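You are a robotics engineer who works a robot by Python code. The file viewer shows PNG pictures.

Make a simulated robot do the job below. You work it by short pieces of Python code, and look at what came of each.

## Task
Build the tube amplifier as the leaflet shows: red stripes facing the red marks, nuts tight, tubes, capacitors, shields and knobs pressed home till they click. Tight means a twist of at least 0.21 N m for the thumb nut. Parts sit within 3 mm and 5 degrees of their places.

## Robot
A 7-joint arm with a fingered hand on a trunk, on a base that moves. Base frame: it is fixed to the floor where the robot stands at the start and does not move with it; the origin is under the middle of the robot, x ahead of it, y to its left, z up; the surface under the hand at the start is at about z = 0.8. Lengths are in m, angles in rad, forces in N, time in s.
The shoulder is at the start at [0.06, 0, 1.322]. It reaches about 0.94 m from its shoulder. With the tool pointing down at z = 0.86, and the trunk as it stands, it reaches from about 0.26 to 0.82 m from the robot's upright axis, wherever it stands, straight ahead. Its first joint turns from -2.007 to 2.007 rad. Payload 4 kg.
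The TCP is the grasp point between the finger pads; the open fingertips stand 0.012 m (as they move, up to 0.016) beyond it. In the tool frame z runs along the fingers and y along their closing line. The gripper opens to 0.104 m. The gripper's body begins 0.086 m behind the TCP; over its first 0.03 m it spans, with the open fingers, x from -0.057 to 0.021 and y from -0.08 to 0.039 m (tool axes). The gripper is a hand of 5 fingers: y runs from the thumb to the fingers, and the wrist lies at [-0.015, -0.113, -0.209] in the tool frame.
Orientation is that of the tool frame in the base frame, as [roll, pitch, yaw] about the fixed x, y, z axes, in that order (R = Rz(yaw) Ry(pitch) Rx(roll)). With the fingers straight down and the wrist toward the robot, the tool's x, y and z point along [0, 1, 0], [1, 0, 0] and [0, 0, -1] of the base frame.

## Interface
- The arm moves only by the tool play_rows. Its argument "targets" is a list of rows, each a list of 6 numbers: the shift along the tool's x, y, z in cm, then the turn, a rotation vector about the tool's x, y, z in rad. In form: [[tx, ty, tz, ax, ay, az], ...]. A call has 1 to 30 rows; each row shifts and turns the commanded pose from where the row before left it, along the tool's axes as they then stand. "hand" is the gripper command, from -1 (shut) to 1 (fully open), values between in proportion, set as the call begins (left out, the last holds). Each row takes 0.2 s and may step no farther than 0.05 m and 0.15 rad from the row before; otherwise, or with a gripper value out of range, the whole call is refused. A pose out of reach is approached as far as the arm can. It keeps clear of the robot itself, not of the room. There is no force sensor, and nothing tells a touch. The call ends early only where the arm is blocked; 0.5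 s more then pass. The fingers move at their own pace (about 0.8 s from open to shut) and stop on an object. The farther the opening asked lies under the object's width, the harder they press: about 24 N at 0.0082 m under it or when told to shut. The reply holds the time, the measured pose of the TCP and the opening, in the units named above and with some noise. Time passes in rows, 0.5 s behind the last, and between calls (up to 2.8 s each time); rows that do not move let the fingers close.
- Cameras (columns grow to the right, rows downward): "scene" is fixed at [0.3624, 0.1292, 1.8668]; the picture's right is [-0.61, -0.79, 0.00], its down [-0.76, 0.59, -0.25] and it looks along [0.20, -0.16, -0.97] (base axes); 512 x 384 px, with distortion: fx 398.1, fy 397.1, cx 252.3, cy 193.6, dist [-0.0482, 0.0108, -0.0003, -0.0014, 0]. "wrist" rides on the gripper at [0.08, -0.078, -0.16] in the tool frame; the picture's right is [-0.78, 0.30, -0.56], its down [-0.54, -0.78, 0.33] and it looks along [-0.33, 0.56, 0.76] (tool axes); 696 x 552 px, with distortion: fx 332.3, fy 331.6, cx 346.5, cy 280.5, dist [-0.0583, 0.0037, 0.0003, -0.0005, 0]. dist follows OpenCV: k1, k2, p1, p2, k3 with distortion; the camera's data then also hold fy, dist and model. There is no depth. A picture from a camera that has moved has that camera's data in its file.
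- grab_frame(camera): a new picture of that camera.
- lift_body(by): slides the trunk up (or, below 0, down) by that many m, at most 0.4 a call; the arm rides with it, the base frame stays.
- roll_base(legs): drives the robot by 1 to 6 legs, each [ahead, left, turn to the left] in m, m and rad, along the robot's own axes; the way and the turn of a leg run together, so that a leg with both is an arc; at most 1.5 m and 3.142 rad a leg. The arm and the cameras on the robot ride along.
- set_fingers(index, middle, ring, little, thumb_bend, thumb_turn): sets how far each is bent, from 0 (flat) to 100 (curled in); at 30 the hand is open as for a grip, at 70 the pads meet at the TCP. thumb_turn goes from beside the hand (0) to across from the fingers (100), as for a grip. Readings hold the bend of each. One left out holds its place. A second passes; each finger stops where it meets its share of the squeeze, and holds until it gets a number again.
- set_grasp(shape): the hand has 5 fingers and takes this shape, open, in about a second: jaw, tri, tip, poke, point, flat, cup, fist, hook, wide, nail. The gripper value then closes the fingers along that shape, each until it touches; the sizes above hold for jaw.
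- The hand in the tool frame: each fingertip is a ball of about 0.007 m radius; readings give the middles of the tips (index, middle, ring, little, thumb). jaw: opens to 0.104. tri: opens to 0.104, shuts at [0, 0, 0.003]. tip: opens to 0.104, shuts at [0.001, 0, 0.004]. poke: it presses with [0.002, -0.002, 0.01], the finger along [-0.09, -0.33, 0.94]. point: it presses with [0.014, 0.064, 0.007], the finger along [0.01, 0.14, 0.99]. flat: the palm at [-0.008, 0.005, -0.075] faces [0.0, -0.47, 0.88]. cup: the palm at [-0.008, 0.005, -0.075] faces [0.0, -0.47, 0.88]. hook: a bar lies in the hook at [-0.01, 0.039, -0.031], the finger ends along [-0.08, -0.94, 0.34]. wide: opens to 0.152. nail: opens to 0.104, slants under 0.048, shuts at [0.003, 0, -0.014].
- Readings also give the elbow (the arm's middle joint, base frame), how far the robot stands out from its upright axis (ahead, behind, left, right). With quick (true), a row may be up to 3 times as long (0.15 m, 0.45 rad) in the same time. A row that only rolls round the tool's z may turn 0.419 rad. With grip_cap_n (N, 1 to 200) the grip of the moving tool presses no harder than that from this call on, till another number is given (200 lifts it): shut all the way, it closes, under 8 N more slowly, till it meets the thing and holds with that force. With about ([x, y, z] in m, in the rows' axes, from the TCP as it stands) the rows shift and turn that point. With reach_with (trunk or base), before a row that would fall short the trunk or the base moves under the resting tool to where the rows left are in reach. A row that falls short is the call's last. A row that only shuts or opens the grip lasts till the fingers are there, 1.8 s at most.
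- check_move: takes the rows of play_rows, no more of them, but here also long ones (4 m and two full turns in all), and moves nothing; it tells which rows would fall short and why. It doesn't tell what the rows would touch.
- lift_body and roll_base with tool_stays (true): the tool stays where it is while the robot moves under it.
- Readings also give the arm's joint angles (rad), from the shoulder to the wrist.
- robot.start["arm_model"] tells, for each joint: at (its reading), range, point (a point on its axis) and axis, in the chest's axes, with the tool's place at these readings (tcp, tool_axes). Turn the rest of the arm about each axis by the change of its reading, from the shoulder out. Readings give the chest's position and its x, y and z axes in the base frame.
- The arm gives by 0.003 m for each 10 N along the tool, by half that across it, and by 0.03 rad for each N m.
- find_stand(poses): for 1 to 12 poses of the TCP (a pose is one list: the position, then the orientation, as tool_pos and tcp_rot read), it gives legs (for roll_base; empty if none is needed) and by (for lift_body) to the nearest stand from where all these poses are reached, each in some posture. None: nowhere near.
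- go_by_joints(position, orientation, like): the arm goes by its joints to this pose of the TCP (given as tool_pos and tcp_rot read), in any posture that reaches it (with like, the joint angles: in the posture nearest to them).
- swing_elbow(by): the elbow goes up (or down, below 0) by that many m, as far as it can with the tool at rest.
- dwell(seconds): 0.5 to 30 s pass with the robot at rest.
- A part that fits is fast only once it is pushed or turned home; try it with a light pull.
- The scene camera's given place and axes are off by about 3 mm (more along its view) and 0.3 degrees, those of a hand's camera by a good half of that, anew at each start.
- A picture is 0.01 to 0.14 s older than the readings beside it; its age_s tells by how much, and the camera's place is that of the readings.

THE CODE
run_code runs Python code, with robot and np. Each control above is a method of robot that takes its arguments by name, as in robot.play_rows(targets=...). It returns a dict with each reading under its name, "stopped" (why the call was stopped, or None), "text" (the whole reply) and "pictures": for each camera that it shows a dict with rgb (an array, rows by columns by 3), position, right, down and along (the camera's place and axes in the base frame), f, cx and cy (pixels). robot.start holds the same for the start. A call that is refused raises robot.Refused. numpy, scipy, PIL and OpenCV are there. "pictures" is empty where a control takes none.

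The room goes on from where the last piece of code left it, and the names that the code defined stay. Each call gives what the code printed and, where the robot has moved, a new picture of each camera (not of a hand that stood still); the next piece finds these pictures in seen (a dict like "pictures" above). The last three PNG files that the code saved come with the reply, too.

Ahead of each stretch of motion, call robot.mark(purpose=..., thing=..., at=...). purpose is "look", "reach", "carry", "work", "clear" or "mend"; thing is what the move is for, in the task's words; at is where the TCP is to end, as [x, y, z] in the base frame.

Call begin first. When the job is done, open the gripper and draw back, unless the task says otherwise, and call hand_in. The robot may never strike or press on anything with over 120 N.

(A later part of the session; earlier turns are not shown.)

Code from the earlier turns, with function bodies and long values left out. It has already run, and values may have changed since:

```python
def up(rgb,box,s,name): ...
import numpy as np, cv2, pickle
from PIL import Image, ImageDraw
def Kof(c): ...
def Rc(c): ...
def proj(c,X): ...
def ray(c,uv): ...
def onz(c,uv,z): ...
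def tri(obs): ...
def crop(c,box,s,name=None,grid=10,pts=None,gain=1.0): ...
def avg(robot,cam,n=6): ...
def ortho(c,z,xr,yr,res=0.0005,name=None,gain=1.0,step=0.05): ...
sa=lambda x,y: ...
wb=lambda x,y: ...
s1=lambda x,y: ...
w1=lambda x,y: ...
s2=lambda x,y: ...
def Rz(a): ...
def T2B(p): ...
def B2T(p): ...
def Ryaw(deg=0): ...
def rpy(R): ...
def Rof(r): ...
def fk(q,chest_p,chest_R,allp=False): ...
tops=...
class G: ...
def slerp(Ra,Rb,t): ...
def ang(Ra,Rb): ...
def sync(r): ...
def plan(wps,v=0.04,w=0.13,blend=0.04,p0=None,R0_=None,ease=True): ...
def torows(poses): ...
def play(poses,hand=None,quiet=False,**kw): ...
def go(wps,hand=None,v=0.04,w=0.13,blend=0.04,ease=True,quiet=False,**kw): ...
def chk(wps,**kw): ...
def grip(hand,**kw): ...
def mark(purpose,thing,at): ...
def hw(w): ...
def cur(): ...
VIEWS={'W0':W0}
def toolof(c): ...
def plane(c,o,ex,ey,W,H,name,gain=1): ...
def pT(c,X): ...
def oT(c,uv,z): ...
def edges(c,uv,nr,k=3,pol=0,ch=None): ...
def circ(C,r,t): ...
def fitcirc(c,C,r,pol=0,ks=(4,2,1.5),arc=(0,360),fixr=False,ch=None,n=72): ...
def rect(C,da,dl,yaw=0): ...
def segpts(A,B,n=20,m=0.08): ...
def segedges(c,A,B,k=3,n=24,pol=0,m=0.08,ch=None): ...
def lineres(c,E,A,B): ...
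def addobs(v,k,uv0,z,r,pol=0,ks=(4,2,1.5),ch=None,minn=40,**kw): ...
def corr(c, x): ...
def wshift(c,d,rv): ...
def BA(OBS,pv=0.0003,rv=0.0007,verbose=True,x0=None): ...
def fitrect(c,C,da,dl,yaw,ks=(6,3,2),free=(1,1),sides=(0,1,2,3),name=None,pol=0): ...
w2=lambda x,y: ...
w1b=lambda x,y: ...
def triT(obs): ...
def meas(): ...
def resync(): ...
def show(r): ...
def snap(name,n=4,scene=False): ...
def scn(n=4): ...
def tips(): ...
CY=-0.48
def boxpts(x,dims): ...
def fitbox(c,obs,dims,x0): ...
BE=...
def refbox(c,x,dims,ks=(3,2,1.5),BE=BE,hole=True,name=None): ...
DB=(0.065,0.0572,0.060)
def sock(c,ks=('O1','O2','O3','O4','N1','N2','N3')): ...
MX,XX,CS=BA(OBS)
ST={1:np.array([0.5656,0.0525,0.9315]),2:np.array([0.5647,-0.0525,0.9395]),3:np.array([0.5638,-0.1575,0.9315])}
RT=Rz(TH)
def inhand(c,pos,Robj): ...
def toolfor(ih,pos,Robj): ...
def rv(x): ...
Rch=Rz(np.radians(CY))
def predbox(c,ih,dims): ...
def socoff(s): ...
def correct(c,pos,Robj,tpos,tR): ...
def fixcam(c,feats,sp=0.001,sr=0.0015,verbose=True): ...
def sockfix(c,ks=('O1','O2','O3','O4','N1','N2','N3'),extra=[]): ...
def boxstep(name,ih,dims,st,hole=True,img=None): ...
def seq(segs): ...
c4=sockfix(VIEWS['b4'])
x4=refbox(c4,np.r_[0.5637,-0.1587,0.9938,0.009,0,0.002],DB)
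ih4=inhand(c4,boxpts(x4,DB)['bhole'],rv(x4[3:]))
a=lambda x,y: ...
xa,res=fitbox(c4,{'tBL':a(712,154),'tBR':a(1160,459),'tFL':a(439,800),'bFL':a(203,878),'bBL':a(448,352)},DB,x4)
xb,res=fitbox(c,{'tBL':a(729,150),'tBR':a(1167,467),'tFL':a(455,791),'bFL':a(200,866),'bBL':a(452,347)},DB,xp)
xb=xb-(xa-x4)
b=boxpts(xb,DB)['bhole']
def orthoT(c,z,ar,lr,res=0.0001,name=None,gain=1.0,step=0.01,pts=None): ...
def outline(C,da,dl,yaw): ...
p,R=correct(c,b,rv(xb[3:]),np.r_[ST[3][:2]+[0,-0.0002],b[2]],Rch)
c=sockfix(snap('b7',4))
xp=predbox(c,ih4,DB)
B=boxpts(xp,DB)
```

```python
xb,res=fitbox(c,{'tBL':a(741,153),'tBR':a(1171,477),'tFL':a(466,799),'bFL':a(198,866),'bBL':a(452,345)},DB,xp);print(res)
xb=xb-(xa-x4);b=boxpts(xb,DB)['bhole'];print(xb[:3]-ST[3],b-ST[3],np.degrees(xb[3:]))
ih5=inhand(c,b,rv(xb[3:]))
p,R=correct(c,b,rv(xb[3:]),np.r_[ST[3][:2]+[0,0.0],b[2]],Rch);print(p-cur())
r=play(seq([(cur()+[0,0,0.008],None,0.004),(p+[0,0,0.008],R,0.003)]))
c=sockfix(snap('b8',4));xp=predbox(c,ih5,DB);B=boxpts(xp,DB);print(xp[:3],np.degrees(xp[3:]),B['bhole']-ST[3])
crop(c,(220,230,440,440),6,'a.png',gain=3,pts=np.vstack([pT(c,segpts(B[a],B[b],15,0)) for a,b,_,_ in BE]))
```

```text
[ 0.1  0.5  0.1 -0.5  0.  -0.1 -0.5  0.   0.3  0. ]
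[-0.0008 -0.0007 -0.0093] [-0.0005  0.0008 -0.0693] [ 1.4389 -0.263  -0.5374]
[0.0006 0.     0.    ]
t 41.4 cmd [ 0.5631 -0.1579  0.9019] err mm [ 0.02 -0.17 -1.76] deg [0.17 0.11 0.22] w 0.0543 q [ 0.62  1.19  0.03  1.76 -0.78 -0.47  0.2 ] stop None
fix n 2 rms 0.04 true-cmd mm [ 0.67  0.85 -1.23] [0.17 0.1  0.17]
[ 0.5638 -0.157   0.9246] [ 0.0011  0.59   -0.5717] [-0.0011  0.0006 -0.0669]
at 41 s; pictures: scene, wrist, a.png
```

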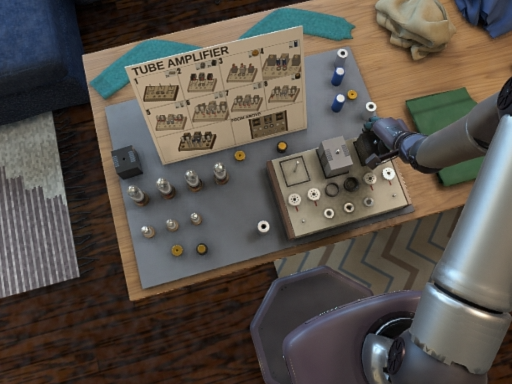

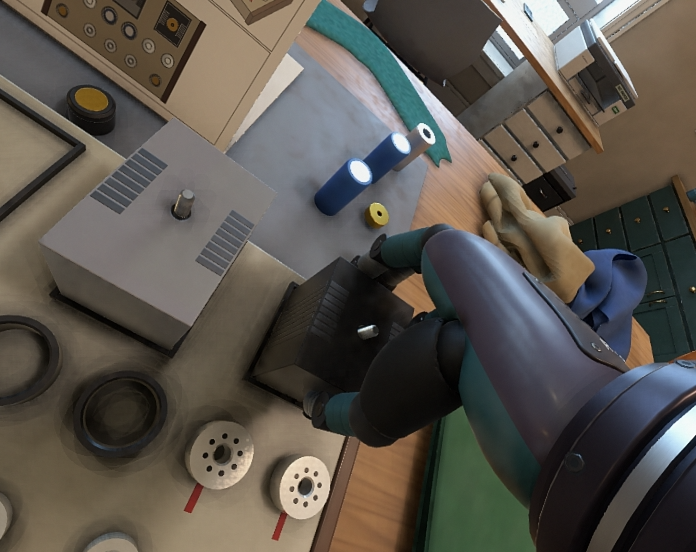

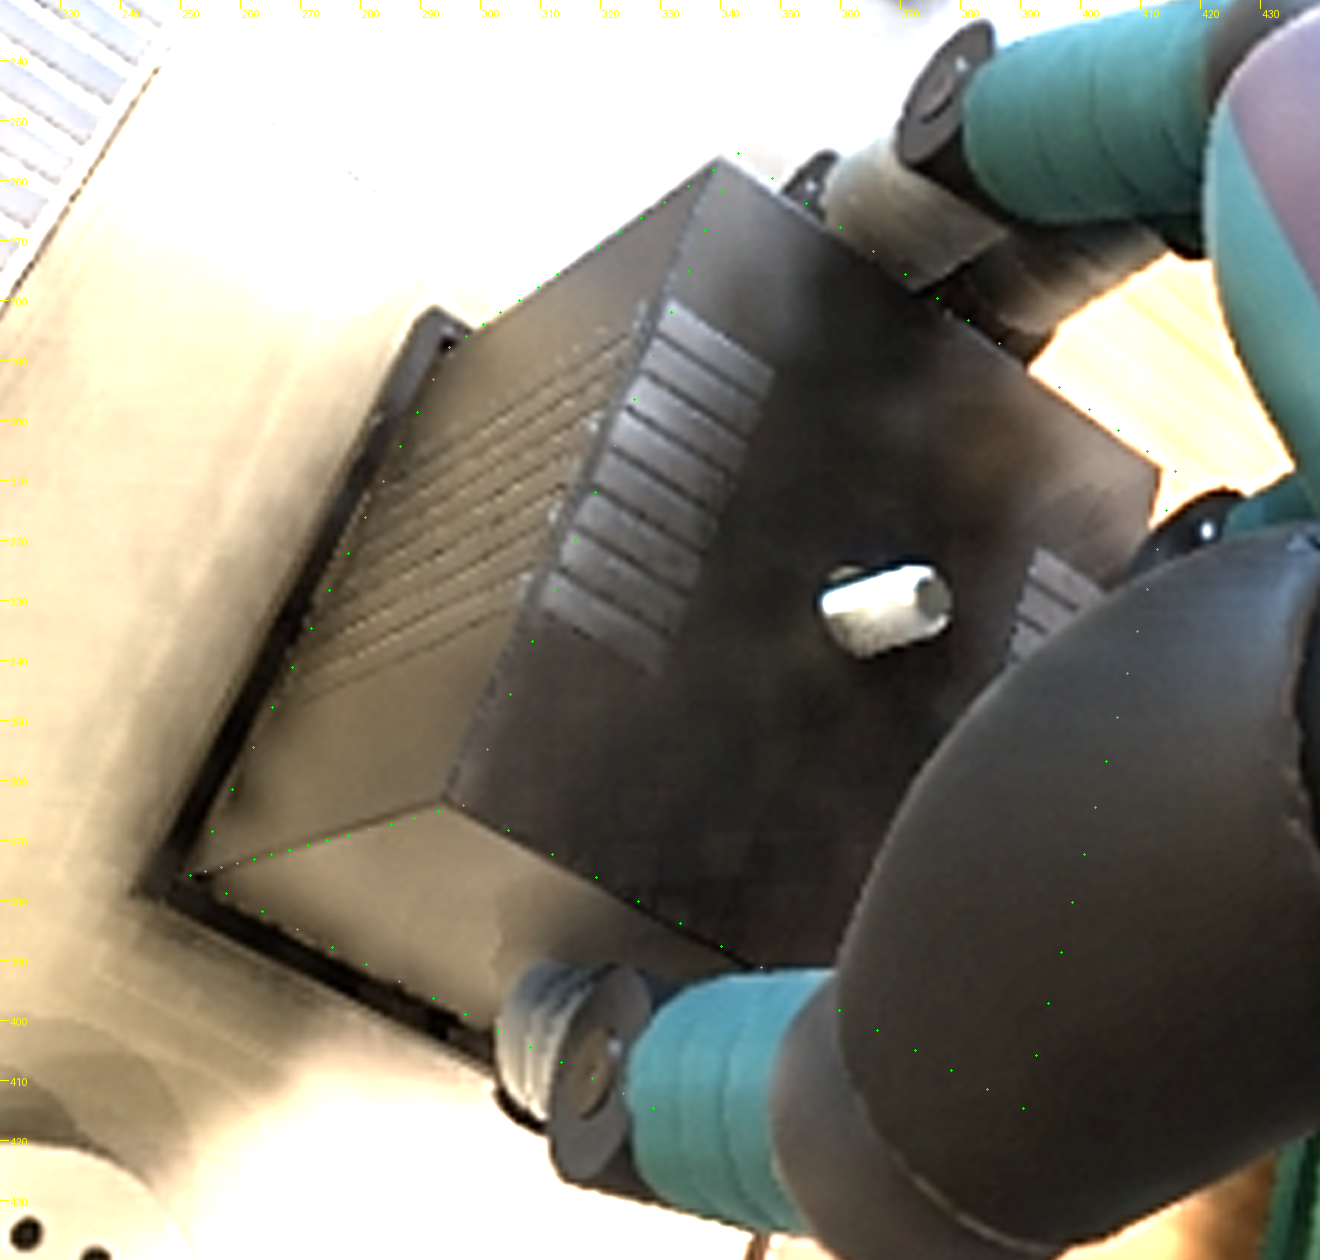

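```python
xb,res=fitbox(c,{'tBL':a(720,157),'tBR':a(1161,466),'tFL':a(444,799),'bFL':a(201,878),'bBL':a(450,349)},DB,xp);print(res)
xb=xb-(xa-x4);b=boxpts(xb,DB)['bhole'];print(xb[:3]-ST[3],b-ST[3],np.degrees(xb[3:]))
orthoT(c,0.861,(0.515,0.615),(-0.208,-0.108),name='b.png',gain=2.8,pts=outline(ST[3],0.065,0.0572,CY))
```

```text
[-0.3  0.   0.3 -0.3  0.2  0.2 -0.4 -0.6  0.1  0.6]
[-0.0005  0.0016 -0.0078] [-0.001  -0.0004 -0.0678] [-1.8462  0.444  -0.0025]
at 41 s; pictures: b.png
```

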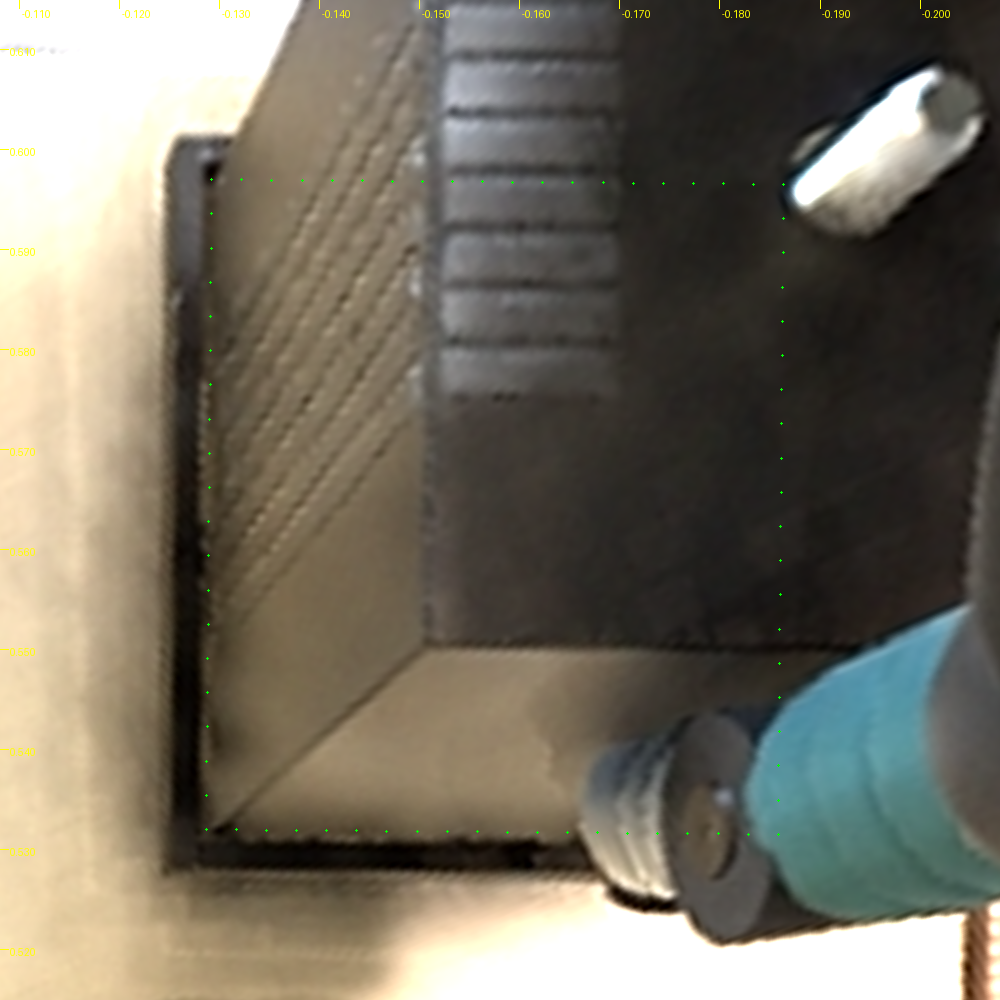

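```python
tR=slerp(rv(xb[3:]),Rch,0.8)
p,R=correct(c,b,rv(xb[3:]),np.r_[ST[3][:2]+[-0.0002,-0.0002],b[2]],tR);print(p-cur())
r=play(seq([(p,R,0.003),(p,R,0.003),(p+[0,0,-0.0085],R,0.0017)]))
c=sockfix(snap('b9',4));xp=predbox(c,ih4,DB);B=boxpts(xp,DB);print(xp[:3],np.degrees(xp[3:]),B['bhole']-ST[3])
crop(c,(220,230,440,440),6,'a.png',gain=3,pts=np.vstack([pT(c,segpts(B[a],B[b],15,0)) for a,b,_,_ in BE]))
```

```text
[ 0.0005 -0.0008 -0.    ]
t 43.0 cmd [ 0.5636 -0.1587  0.8934] err mm [0.83 0.99 5.06] deg [-0.01 -0.56  0.56] w 0.0542 q [ 0.66  1.21  0.05  1.75 -0.82 -0.48  0.22] stop None
fix n 2 rms 0.01 true-cmd mm [1.03 0.59 5.35] [-0.02 -0.56  0.55]
[ 0.5644 -0.1569  0.9217] [-1.1859 -0.625   0.3479] [ 0.0007 -0.0007 -0.0697]
at 43 s; pictures: scene, wrist, a.png
```

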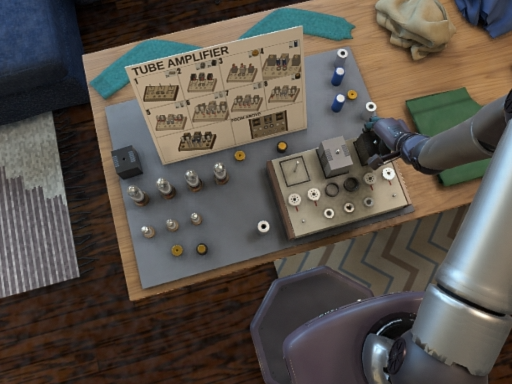

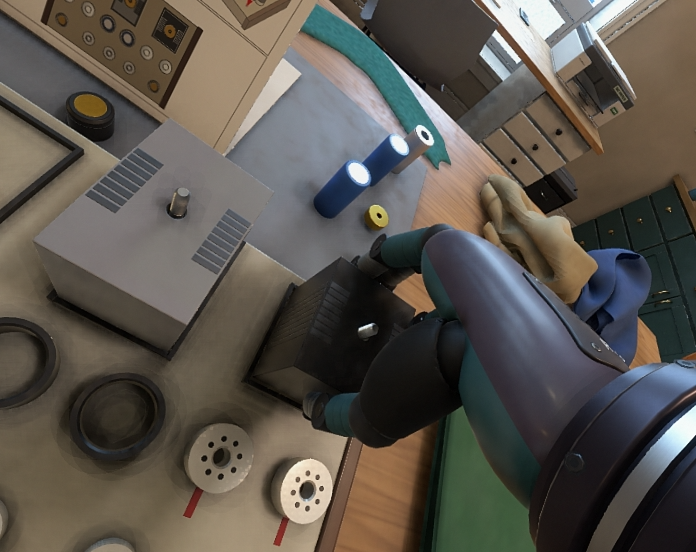

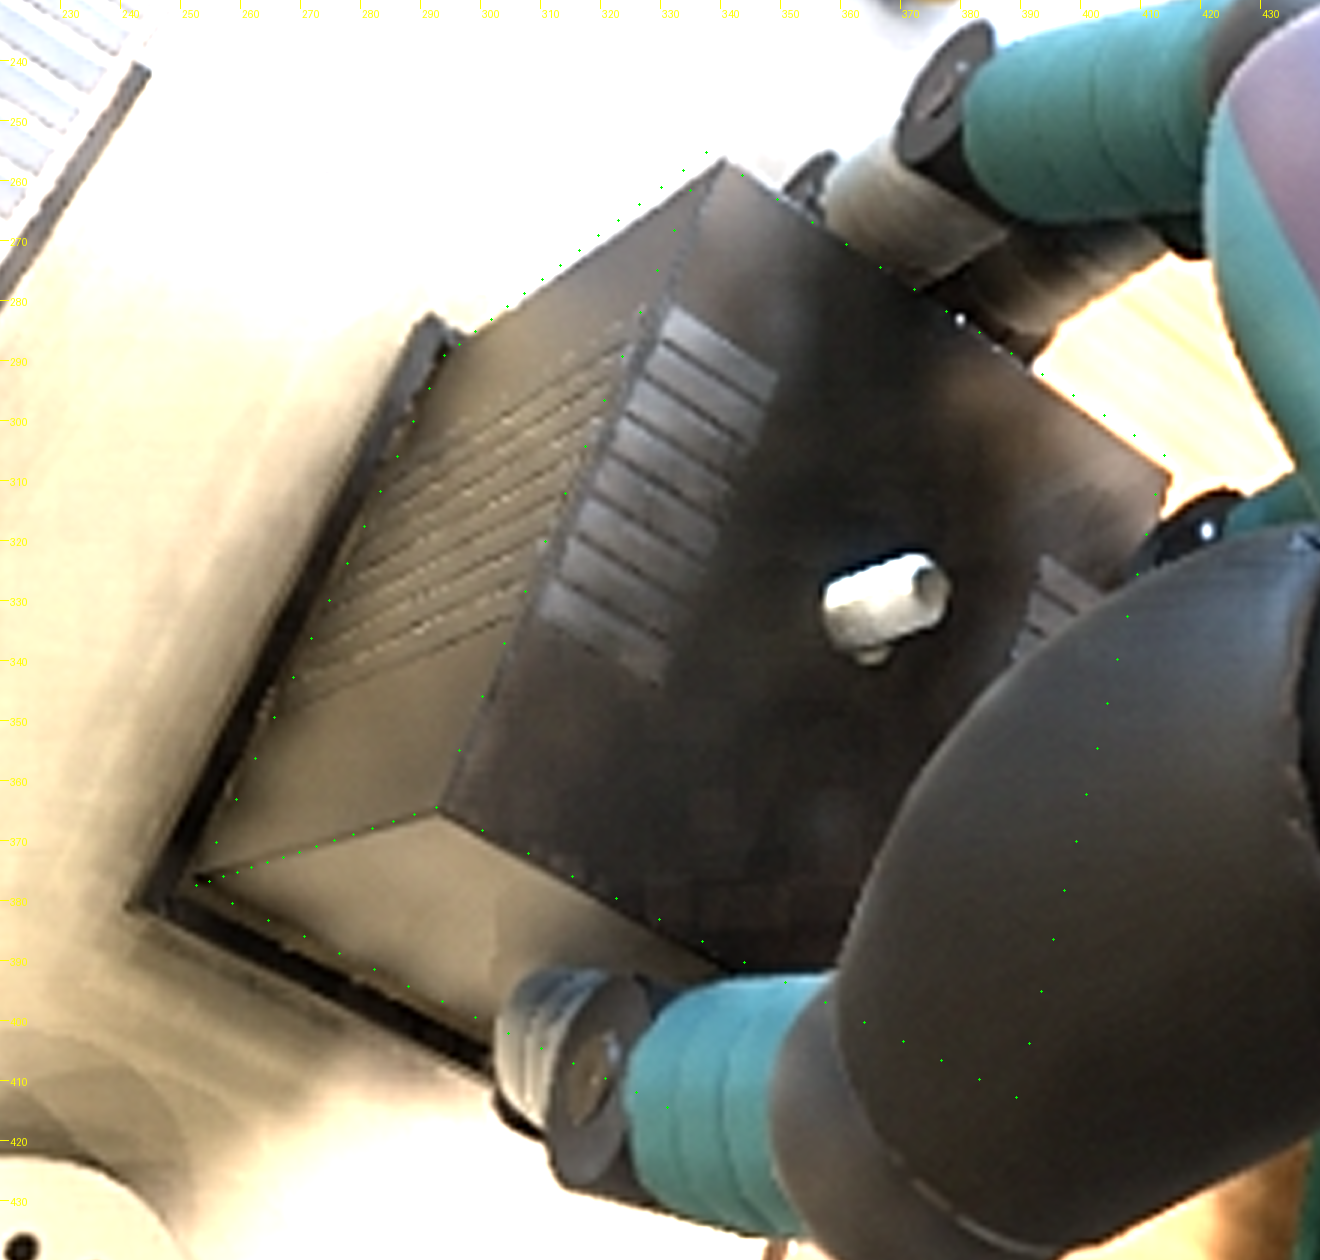

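```python
xb,res=fitbox(c,{'tBL':a(724,160),'tBR':a(1171,478),'tFL':a(438,809),'bFL':a(197,877),'bBL':a(450,350)},DB,xp);print(res)
xb=xb-(xa-x4);b=boxpts(xb,DB)['bhole'];print(xb[:3]-ST[3],b-ST[3],np.degrees(xb[3:]))
ims=[orthoT(sockfix(VIEWS[v]),0.8615,(0.522,0.607),(-0.170,-0.120),res=0.0001,gain=2.8,pts=outline(ST[3],0.065,0.0572,CY)) for v in('b6','b7','b9')]
Image.fromarray(np.hstack([np.array(i) for i in ims])).save('a.png')
print(fitrect(sockfix(VIEWS['b3']),np.r_[ST[2][:2],0.925],0.08,0.058,CY,ks=(3,1.5))[:2],ST[2])
```

```text
[ 0.   0.1 -0.1 -0.5  0.2  0.2 -0.6 -0.2  0.6  0.4]
[-0.0015  0.0002 -0.0086] [-0.0003 -0.0002 -0.0685] [-0.394  -1.1469 -0.5231]
fix n 2 rms 0.02 true-cmd mm [ 1.53 -0.28  4.11] [-0.12 -0.32  0.17]
fix n 2 rms 0.03 true-cmd mm [1.39 0.19 4.36] [ 0.17 -0.5   0.26]
fix n 2 rms 0.01 true-cmd mm [1.03 0.59 5.35] [-0.02 -0.56  0.55]
fix n 3 rms 0.06 true-cmd mm [ 1.67 -0.73 -0.82] [-0.11 -0.21  0.28]
(array([ 0.565 , -0.0526, -0.3659,  0.0801,  0.058 ]), np.float64(0.07446852690325723)) [ 0.5652 -0.0525  0.9395]
at 43 s; pictures: a.png
```

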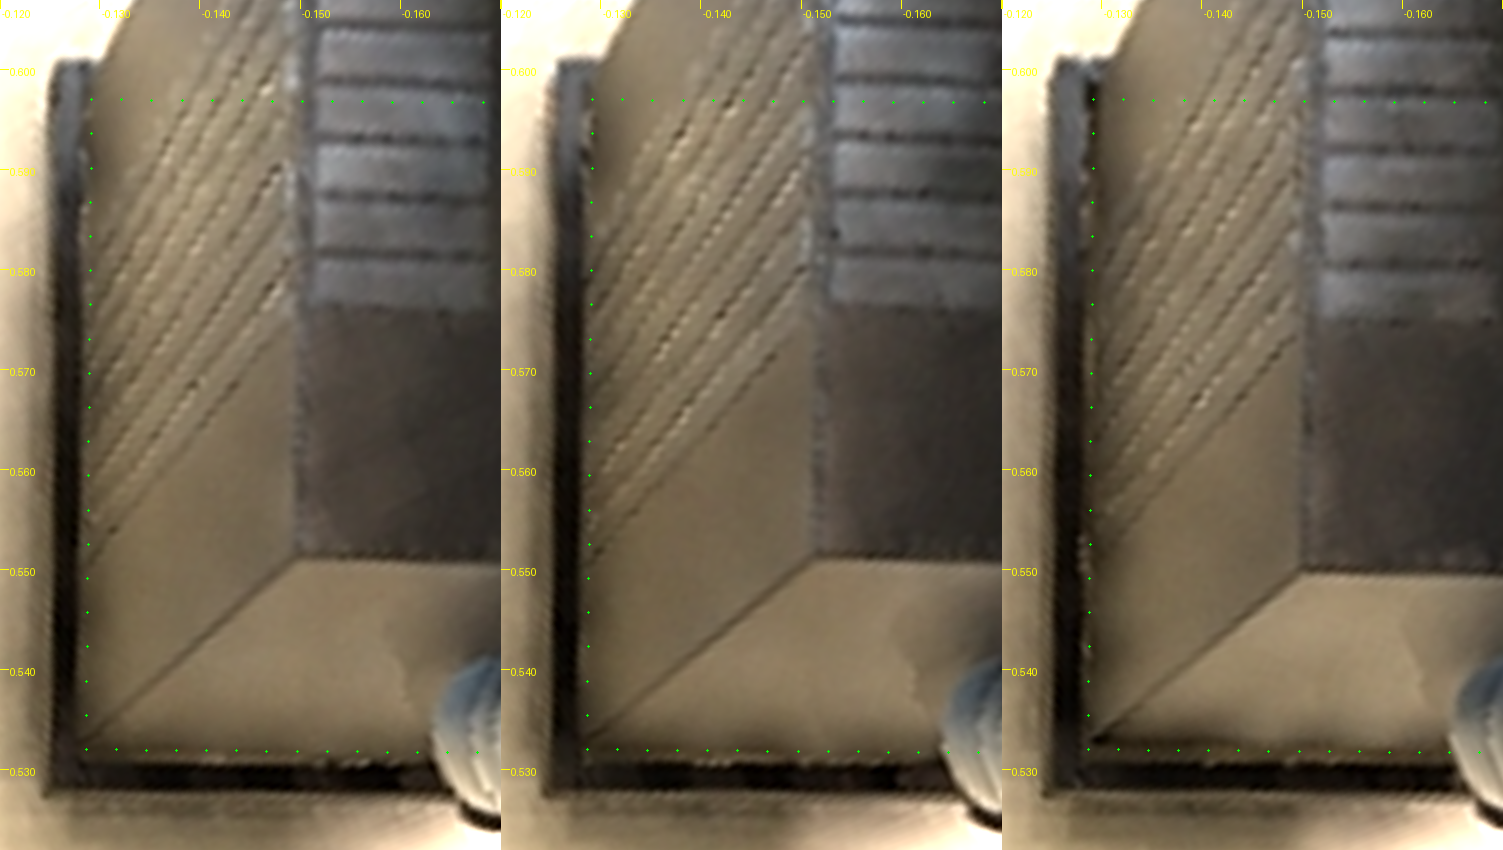

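```python
p=cur();R=RT@rv([0,np.radians(0.7),0])@RT.T@G.R
r=play(seq([(p+[0,0,0.005],None,0.005),(p+[-0.0016,0,0.005],R,0.0008),(p+[-0.0016,0,0.004],R,0.001),(p+[-0.0012,0,0.0],R,0.002)]))
c=sockfix(snap('b10',4));xp=predbox(c,ih4,DB);B=boxpts(xp,DB);print(xp[:3],np.degrees(xp[3:]),B['bhole']-ST[3])
crop(c,(220,230,440,440),6,'a.png',gain=3,pts=np.vstack([pT(c,segpts(B[a],B[b],15,0)) for a,b,_,_ in BE]))
```

```text
t 44.8 cmd [ 0.5624 -0.1587  0.8934] err mm [2.35 1.09 4.93] deg [ 0.05 -1.37  0.22] w 0.0543 q [ 0.65  1.21  0.05  1.75 -0.81 -0.48  0.22] stop None
fix n 2 rms 0.01 true-cmd mm [1.91 0.83 4.89] [ 0.04 -1.36  0.2 ]
[ 0.564  -0.1567  0.9213] [-1.1263 -0.7144  0.0045] [ 0.0005 -0.0004 -0.0702]
at 45 s; pictures: scene, wrist, a.png
```

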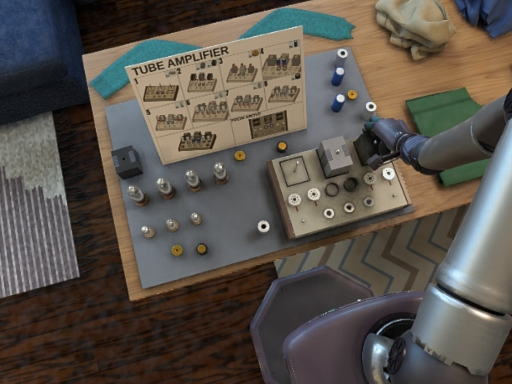

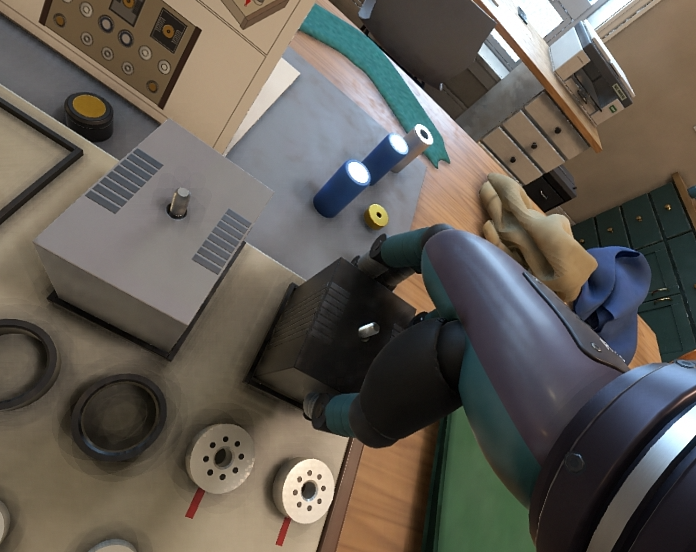

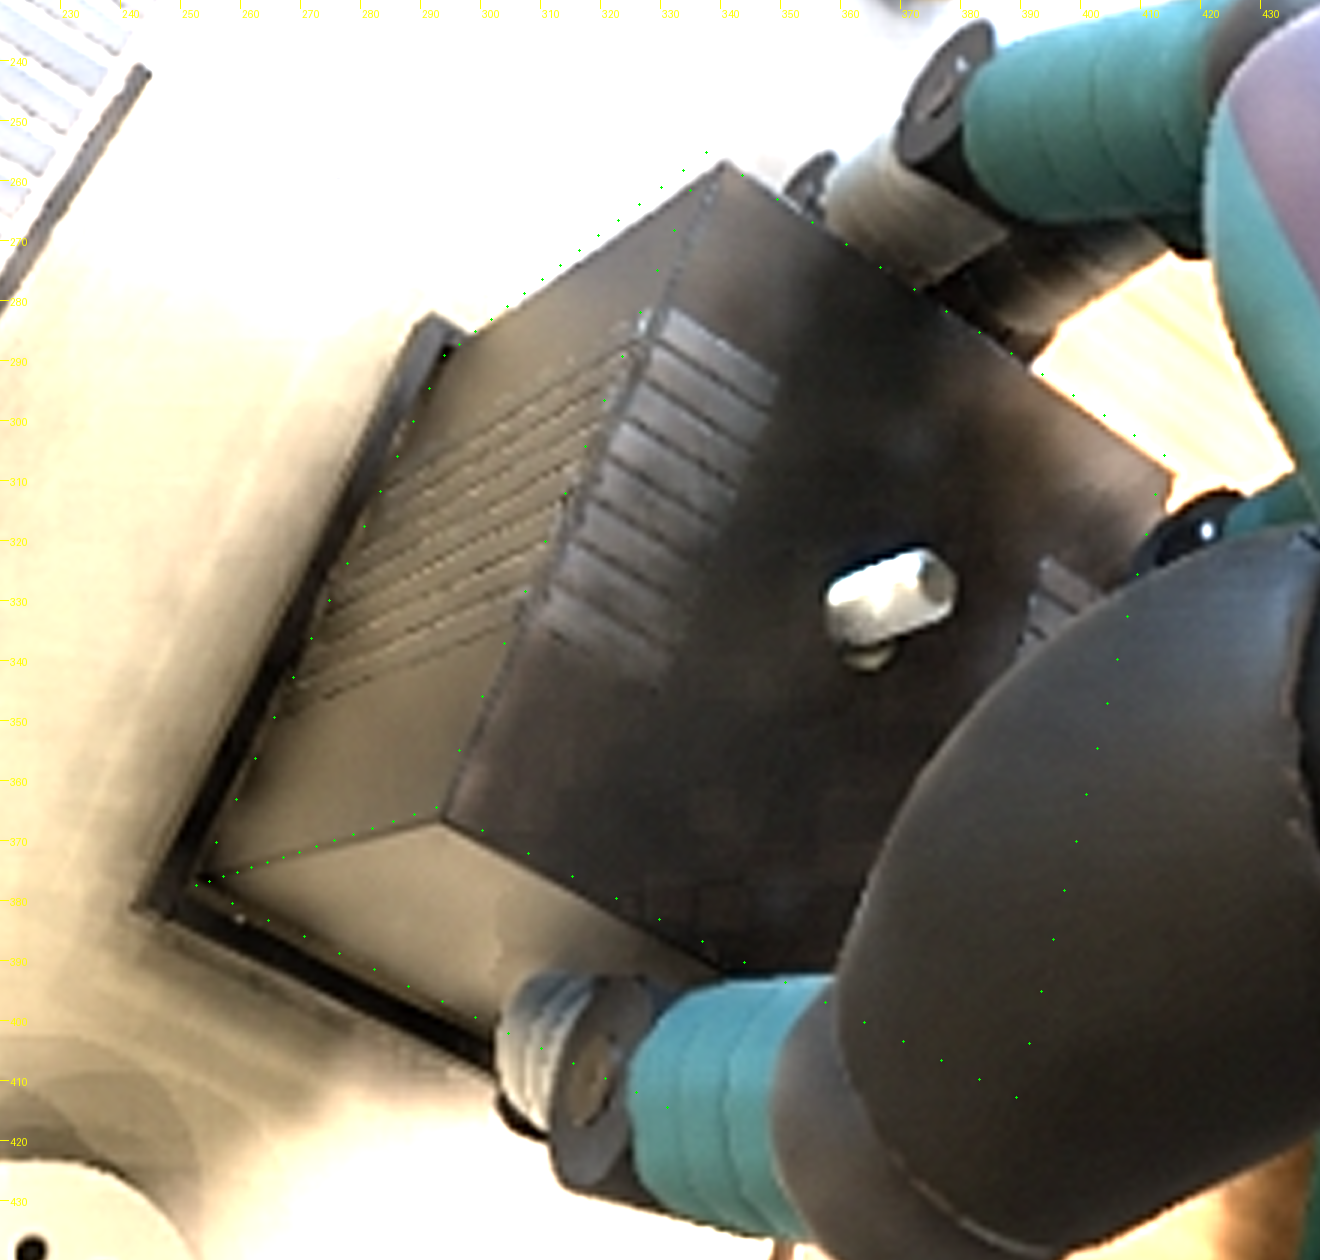

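```python
p=cur()
r=play(seq([(p+[0,0,0.008],None,0.004)]))
c=sockfix(snap('b11',4));xp=predbox(c,ih4,DB);B=boxpts(xp,DB);print(xp[:3],np.degrees(xp[3:]),B['bhole']-ST[3])
ims=[orthoT(c,z,(0.522,0.607),(-0.190,-0.120),res=0.0001,gain=2.8,pts=outline(ST[3],0.065,0.0572,CY)) for z in(0.8615,B['bhole'][2])]
Image.fromarray(np.hstack([np.array(i) for i in ims])).save('a.png')
```

```text
t 45.4 cmd [ 0.5624 -0.1587  0.9014] err mm [-0.24  0.77 -2.64] deg [ 0.11 -0.61  0.09] w 0.0539 q [ 0.66  1.2   0.05  1.76 -0.82 -0.47  0.22] stop None
fix n 2 rms 0.02 true-cmd mm [ 0.43  0.75 -3.31] [ 0.12 -0.63  0.09]
[ 0.5628 -0.1568  0.9211] [-1.0505  0.0149 -0.1044] [-0.0015 -0.0004 -0.0704]
at 45 s; pictures: scene, wrist, a.png
```

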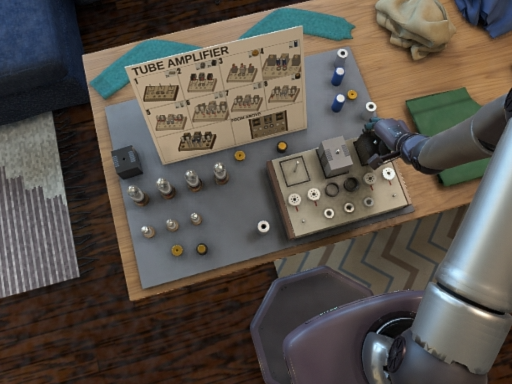

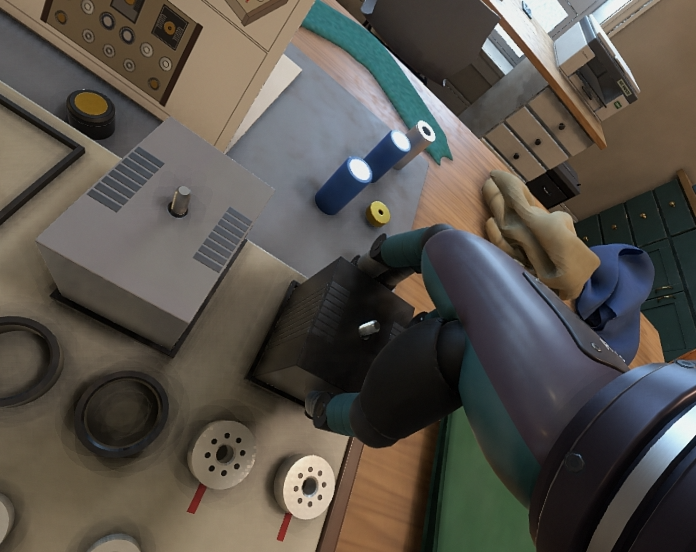

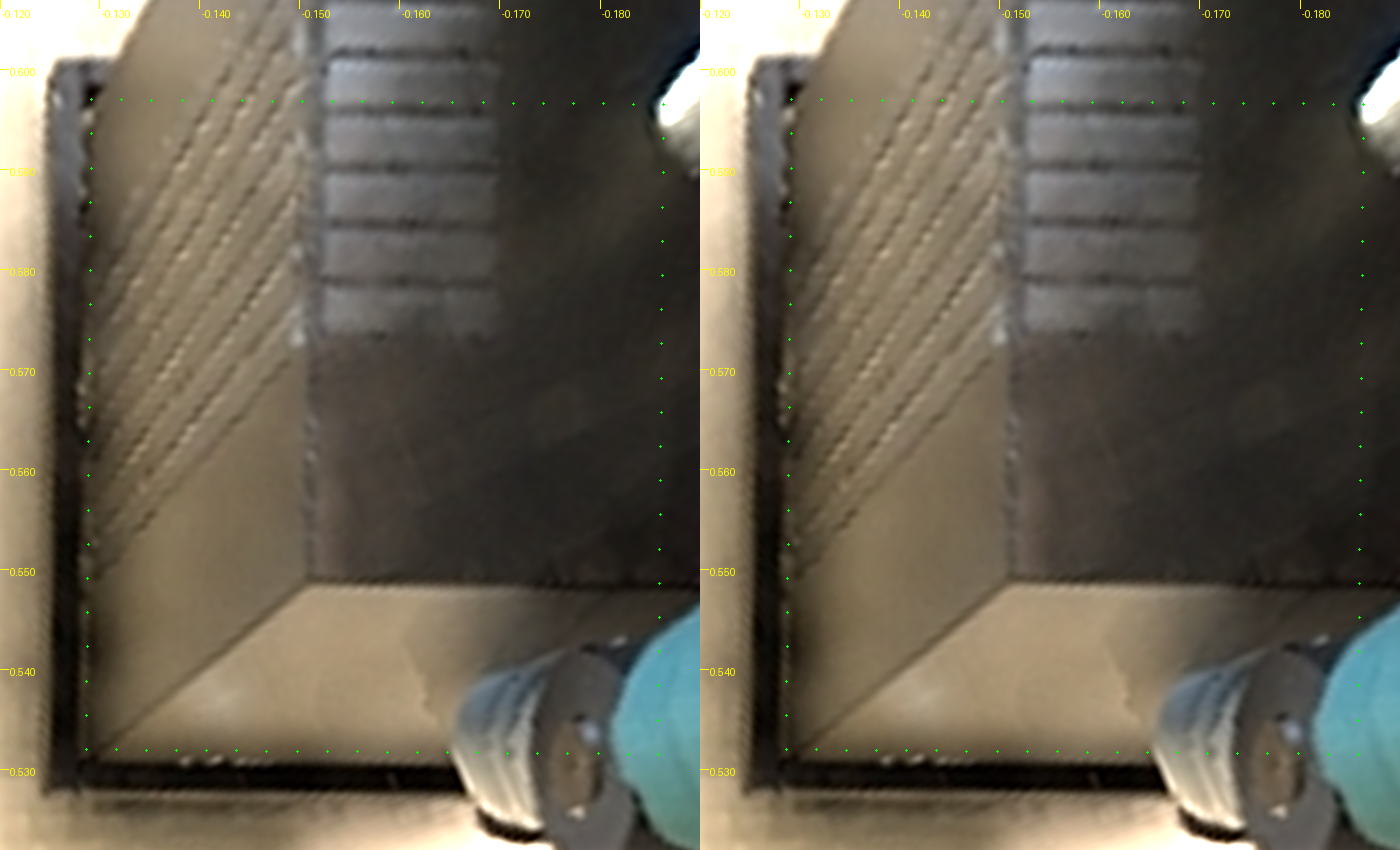

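```python
p=cur()
r=play(seq([(p+[0.0002,0,-0.008],None,0.002)]))
c=sockfix(snap('b12',4));xp=predbox(c,ih4,DB);B=boxpts(xp,DB);print(xp[:3],np.degrees(xp[3:]),B['bhole']-ST[3])
crop(c,(220,230,440,440),6,'a.png',gain=3,pts=np.vstack([pT(c,segpts(B[a],B[b],15,0)) for a,b,_,_ in BE]))
```

```text
t 46.9 cmd [ 0.5626 -0.1587  0.8934] err mm [0.85 0.98 1.39] deg [-0.03 -0.26  0.24] w 0.0539 q [ 0.65  1.22  0.05  1.74 -0.82 -0.46  0.22] stop None
fix n 2 rms 0.02 true-cmd mm [0.95 1.16 1.4 ] [-0.02 -0.26  0.21]
[ 0.5637 -0.1564  0.9178] [-1.1944  0.3811  0.0182] [-0.001  -0.0001 -0.0737]
at 47 s; pictures: scene, wrist, a.png
```

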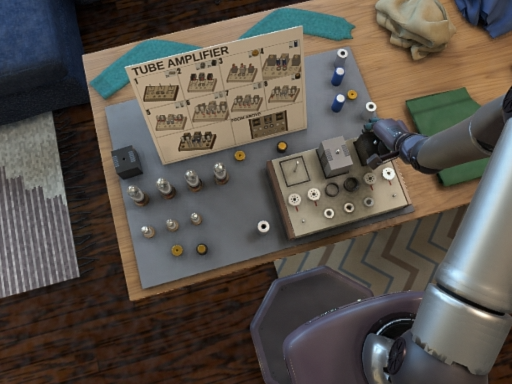

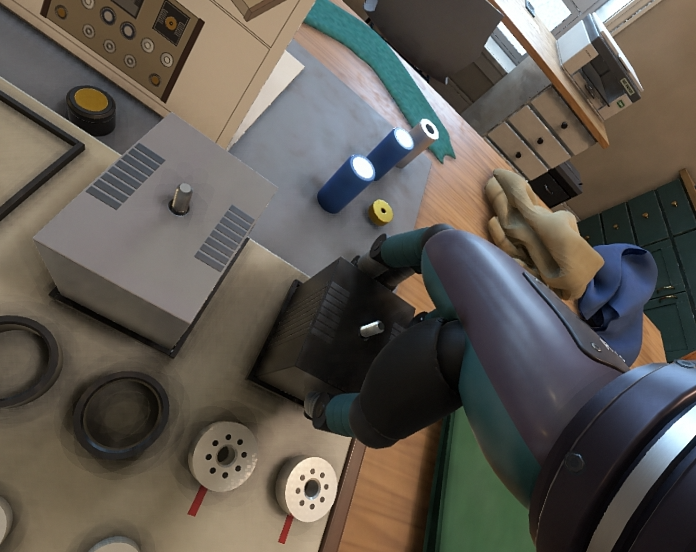

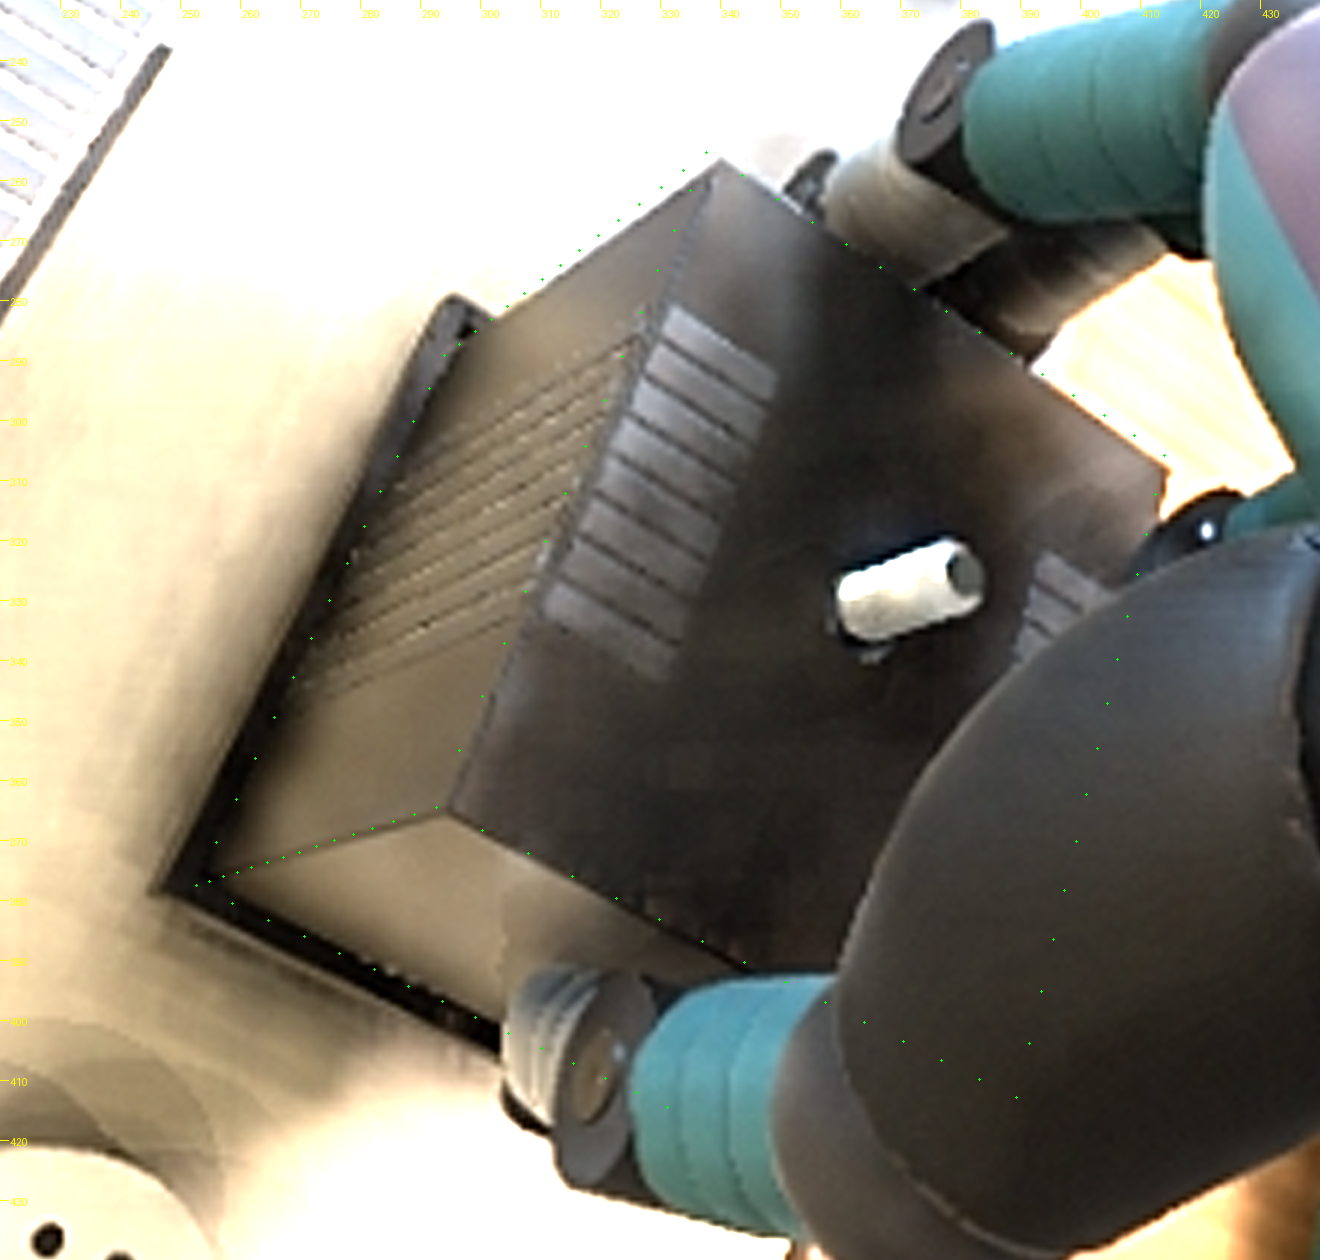

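```python
S=CS['SW1']
for k,(uv,z) in tops.items():
    if k[0] in 'Ps' and k[1] in '1234': print(k,oT(S,uv,0.815))
print('Tb2',fitrect(S,oT(S,s1(164,163),0.8679),0.065,0.058,2,ks=(2,1.5))[:2])
c=VIEWS['b1']
pts=[]
for k in['P1','P2','P3','P4']:
    p=oT(S,tops[k][0],0.815)
    pts+=list(pT(c,[[p[0],p[1],z] for z in np.arange(0.81,0.931,0.01)]))
for k in['s1','s2','s3']:
    p=oT(S,tops[k][0],0.815)
    pts+=list(pT(c,[[p[0],p[1],z] for z in np.arange(0.81,0.881,0.01)]))
crop(c,(0,0,430,320),3.3,'a.png',grid=20,pts=pts,gain=1.3)
chk([((0.5626,-0.1587,0.99),Ryaw()),((0.58,0.42,0.99),Ryaw()),((0.7235,0.479,0.97),Ryaw(2.5)),((0.7235,0.479,0.844),Ryaw(2.5))])
```

```text
P1 [0.619  0.4677 0.815 ]
P2 [0.6182 0.3931 0.815 ]
P3 [0.6178 0.3179 0.815 ]
P4 [0.6163 0.2424 0.815 ]
s1 [0.5253 0.4679 0.815 ]
s2 [0.5247 0.4034 0.815 ]
s3 [0.5235 0.3382 0.815 ]
Tb2 (array([0.7229, 0.479 , 2.5525, 0.0653, 0.057 ]), np.float64(0.06639693148402538))
every row is in reach
fingertips at the last pose, as now bent (base frame): [[0.888, 0.174, 0.842], [0.882, 0.158, 0.842], [0.836, 0.157, 0.912], [0.831, 0.146, 0.917], [0.814, 0.191, 0.843]]
at 47 s; pictures: scene, wrist, a.png
```

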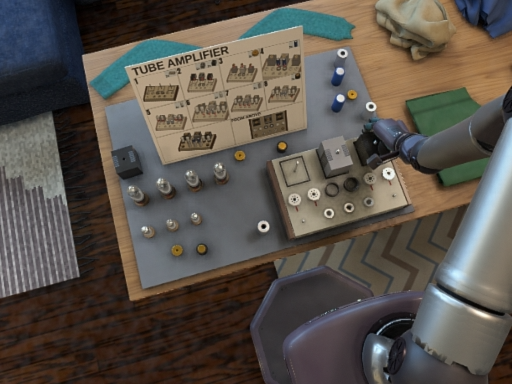

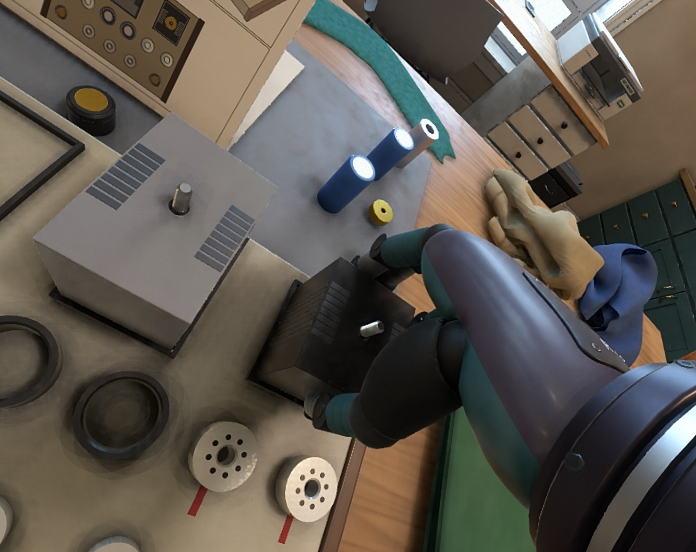

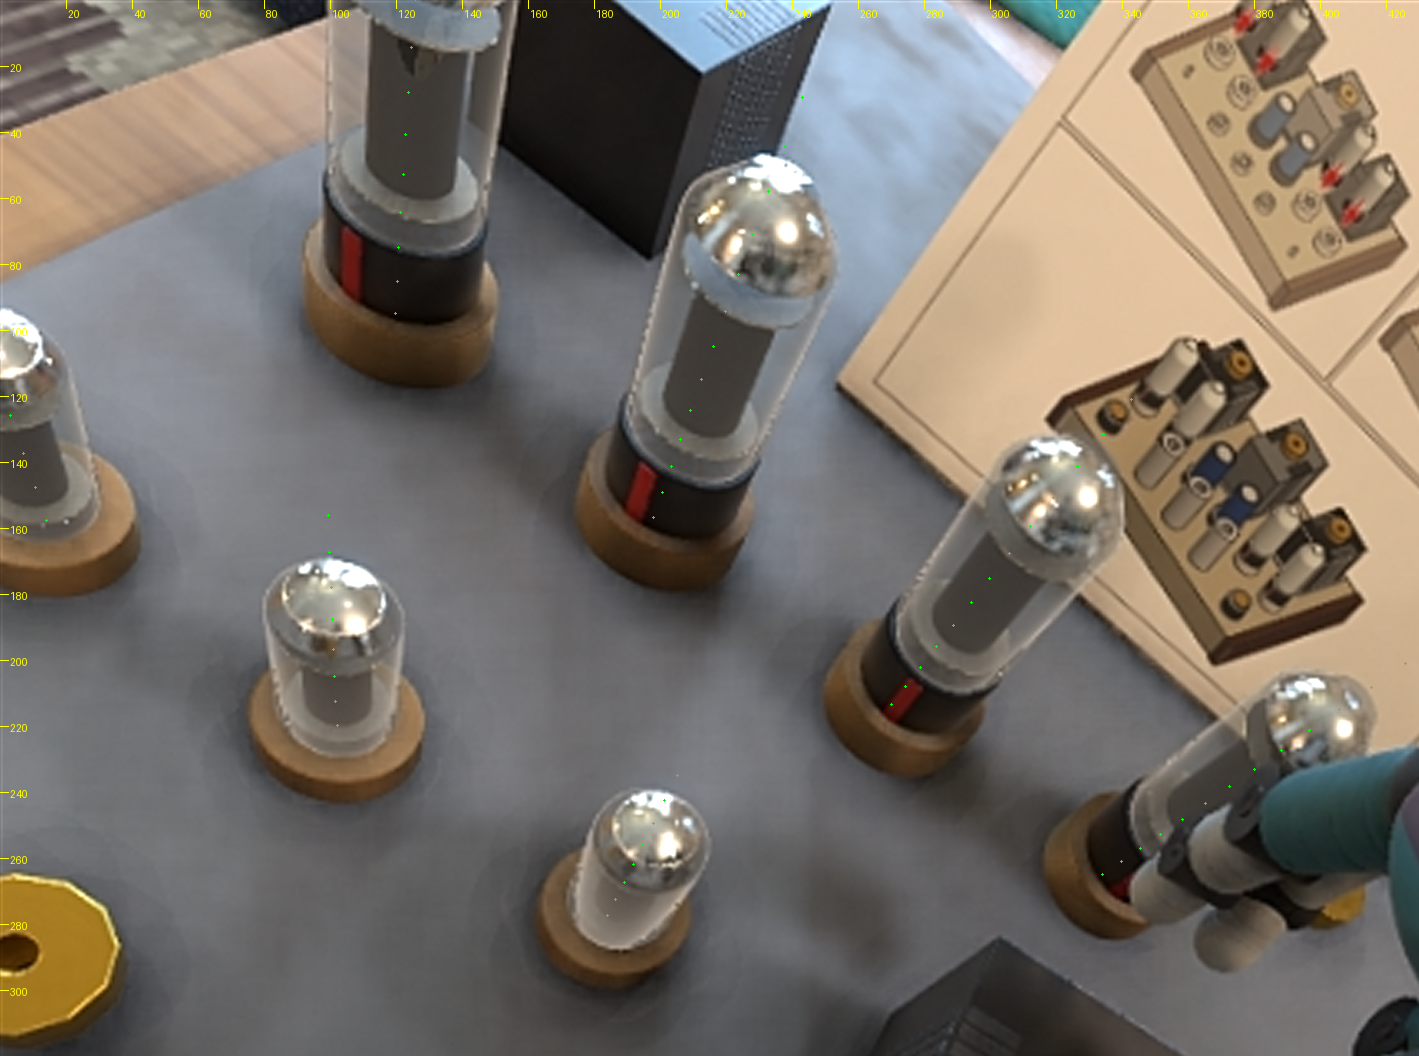

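```python
mark('clear','black transformer',(0.563,-0.158,0.97))
r=grip(hw(0.088),quiet=True)
mark('reach','second black transformer',(0.7229,0.479,0.844))
r=go([((0.5626,-0.1587,0.985),None),((0.575,0.30,0.985),Ryaw(1.5)),((0.64,0.475,0.975),Ryaw(2.5)),((0.7225,0.479,0.965),Ryaw(2.5)),((0.7225,0.479,0.90),Ryaw(2.5))],v=0.045,blend=0.05);tips()
c=snap('c1',4)
print(fitrect(c,(0.7229,0.479,0.8679),0.065,0.0572,2.5,ks=(5,3,2,1.5))[:2], fitcirc(c,(0.7229,0.479,0.8679),0.0039,1,(4,3,2))['C'],r['trunk travel left (down, up)'])
```

```text
t 52.9 cmd [0.7225 0.479  0.9   ] err mm [-1.77  4.61  0.82] deg [-0.14 -0.09  0.13] w 0.0891 q [-1.02  1.72 -1.01  0.68  0.83  0.52  0.61] stop None
[36.0, 36.0, 95.0, 96.0, 37.0, 98.0] [[0.008, 0.0517, 0.0043], [-0.0093, 0.0506, 0.004], [-0.0001, -0.0512, 0.0026]]
(array([0.7234, 0.4783, 2.5239, 0.065 , 0.057 ]), np.float64(0.07085424422415254)) [0.7237 0.4787 0.8679] [-0.902, 0.088]
at 53 s; pictures: scene, wrist
```

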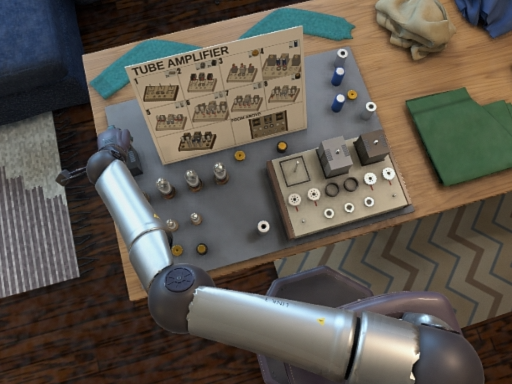

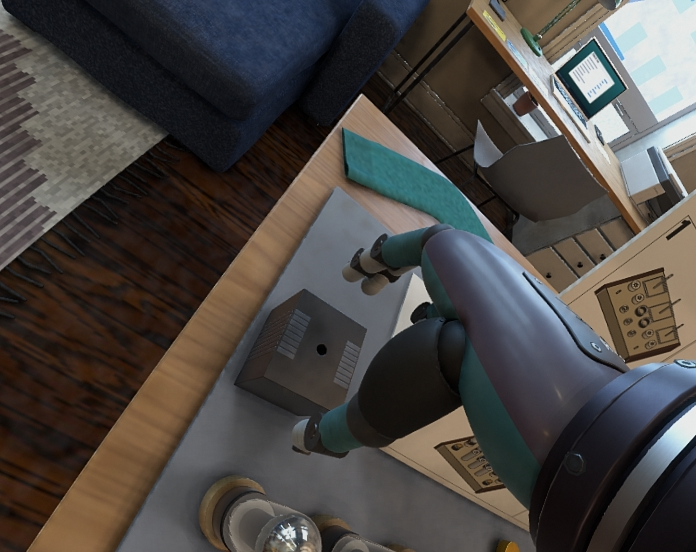

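```python
r=go([((0.7245,0.475,0.88),Ryaw(2.5)),((0.7245,0.475,0.844),Ryaw(2.5))],v=0.02)
c=snap('c2',2)
f=fitrect(c,(0.7235,0.4785,0.8679),0.065,0.0572,2.5,ks=(4,2,1.5),sides=(0,3),free=(0,0))[0];print(f,f[:2]-B2T(c['tool'][0])[:2])
```

```text
t 54.7 cmd [0.7245 0.475  0.844 ] err mm [-1.33  1.05  0.77] deg [-0.01 -0.04 -0.  ] w 0.0891 q [-0.94  1.85 -1.01  0.5   0.71  0.5   0.77] stop None
[0.7239 0.4785 2.0807 0.065  0.0572] [0.0008 0.0024]
at 55 s; pictures: scene, wrist
```

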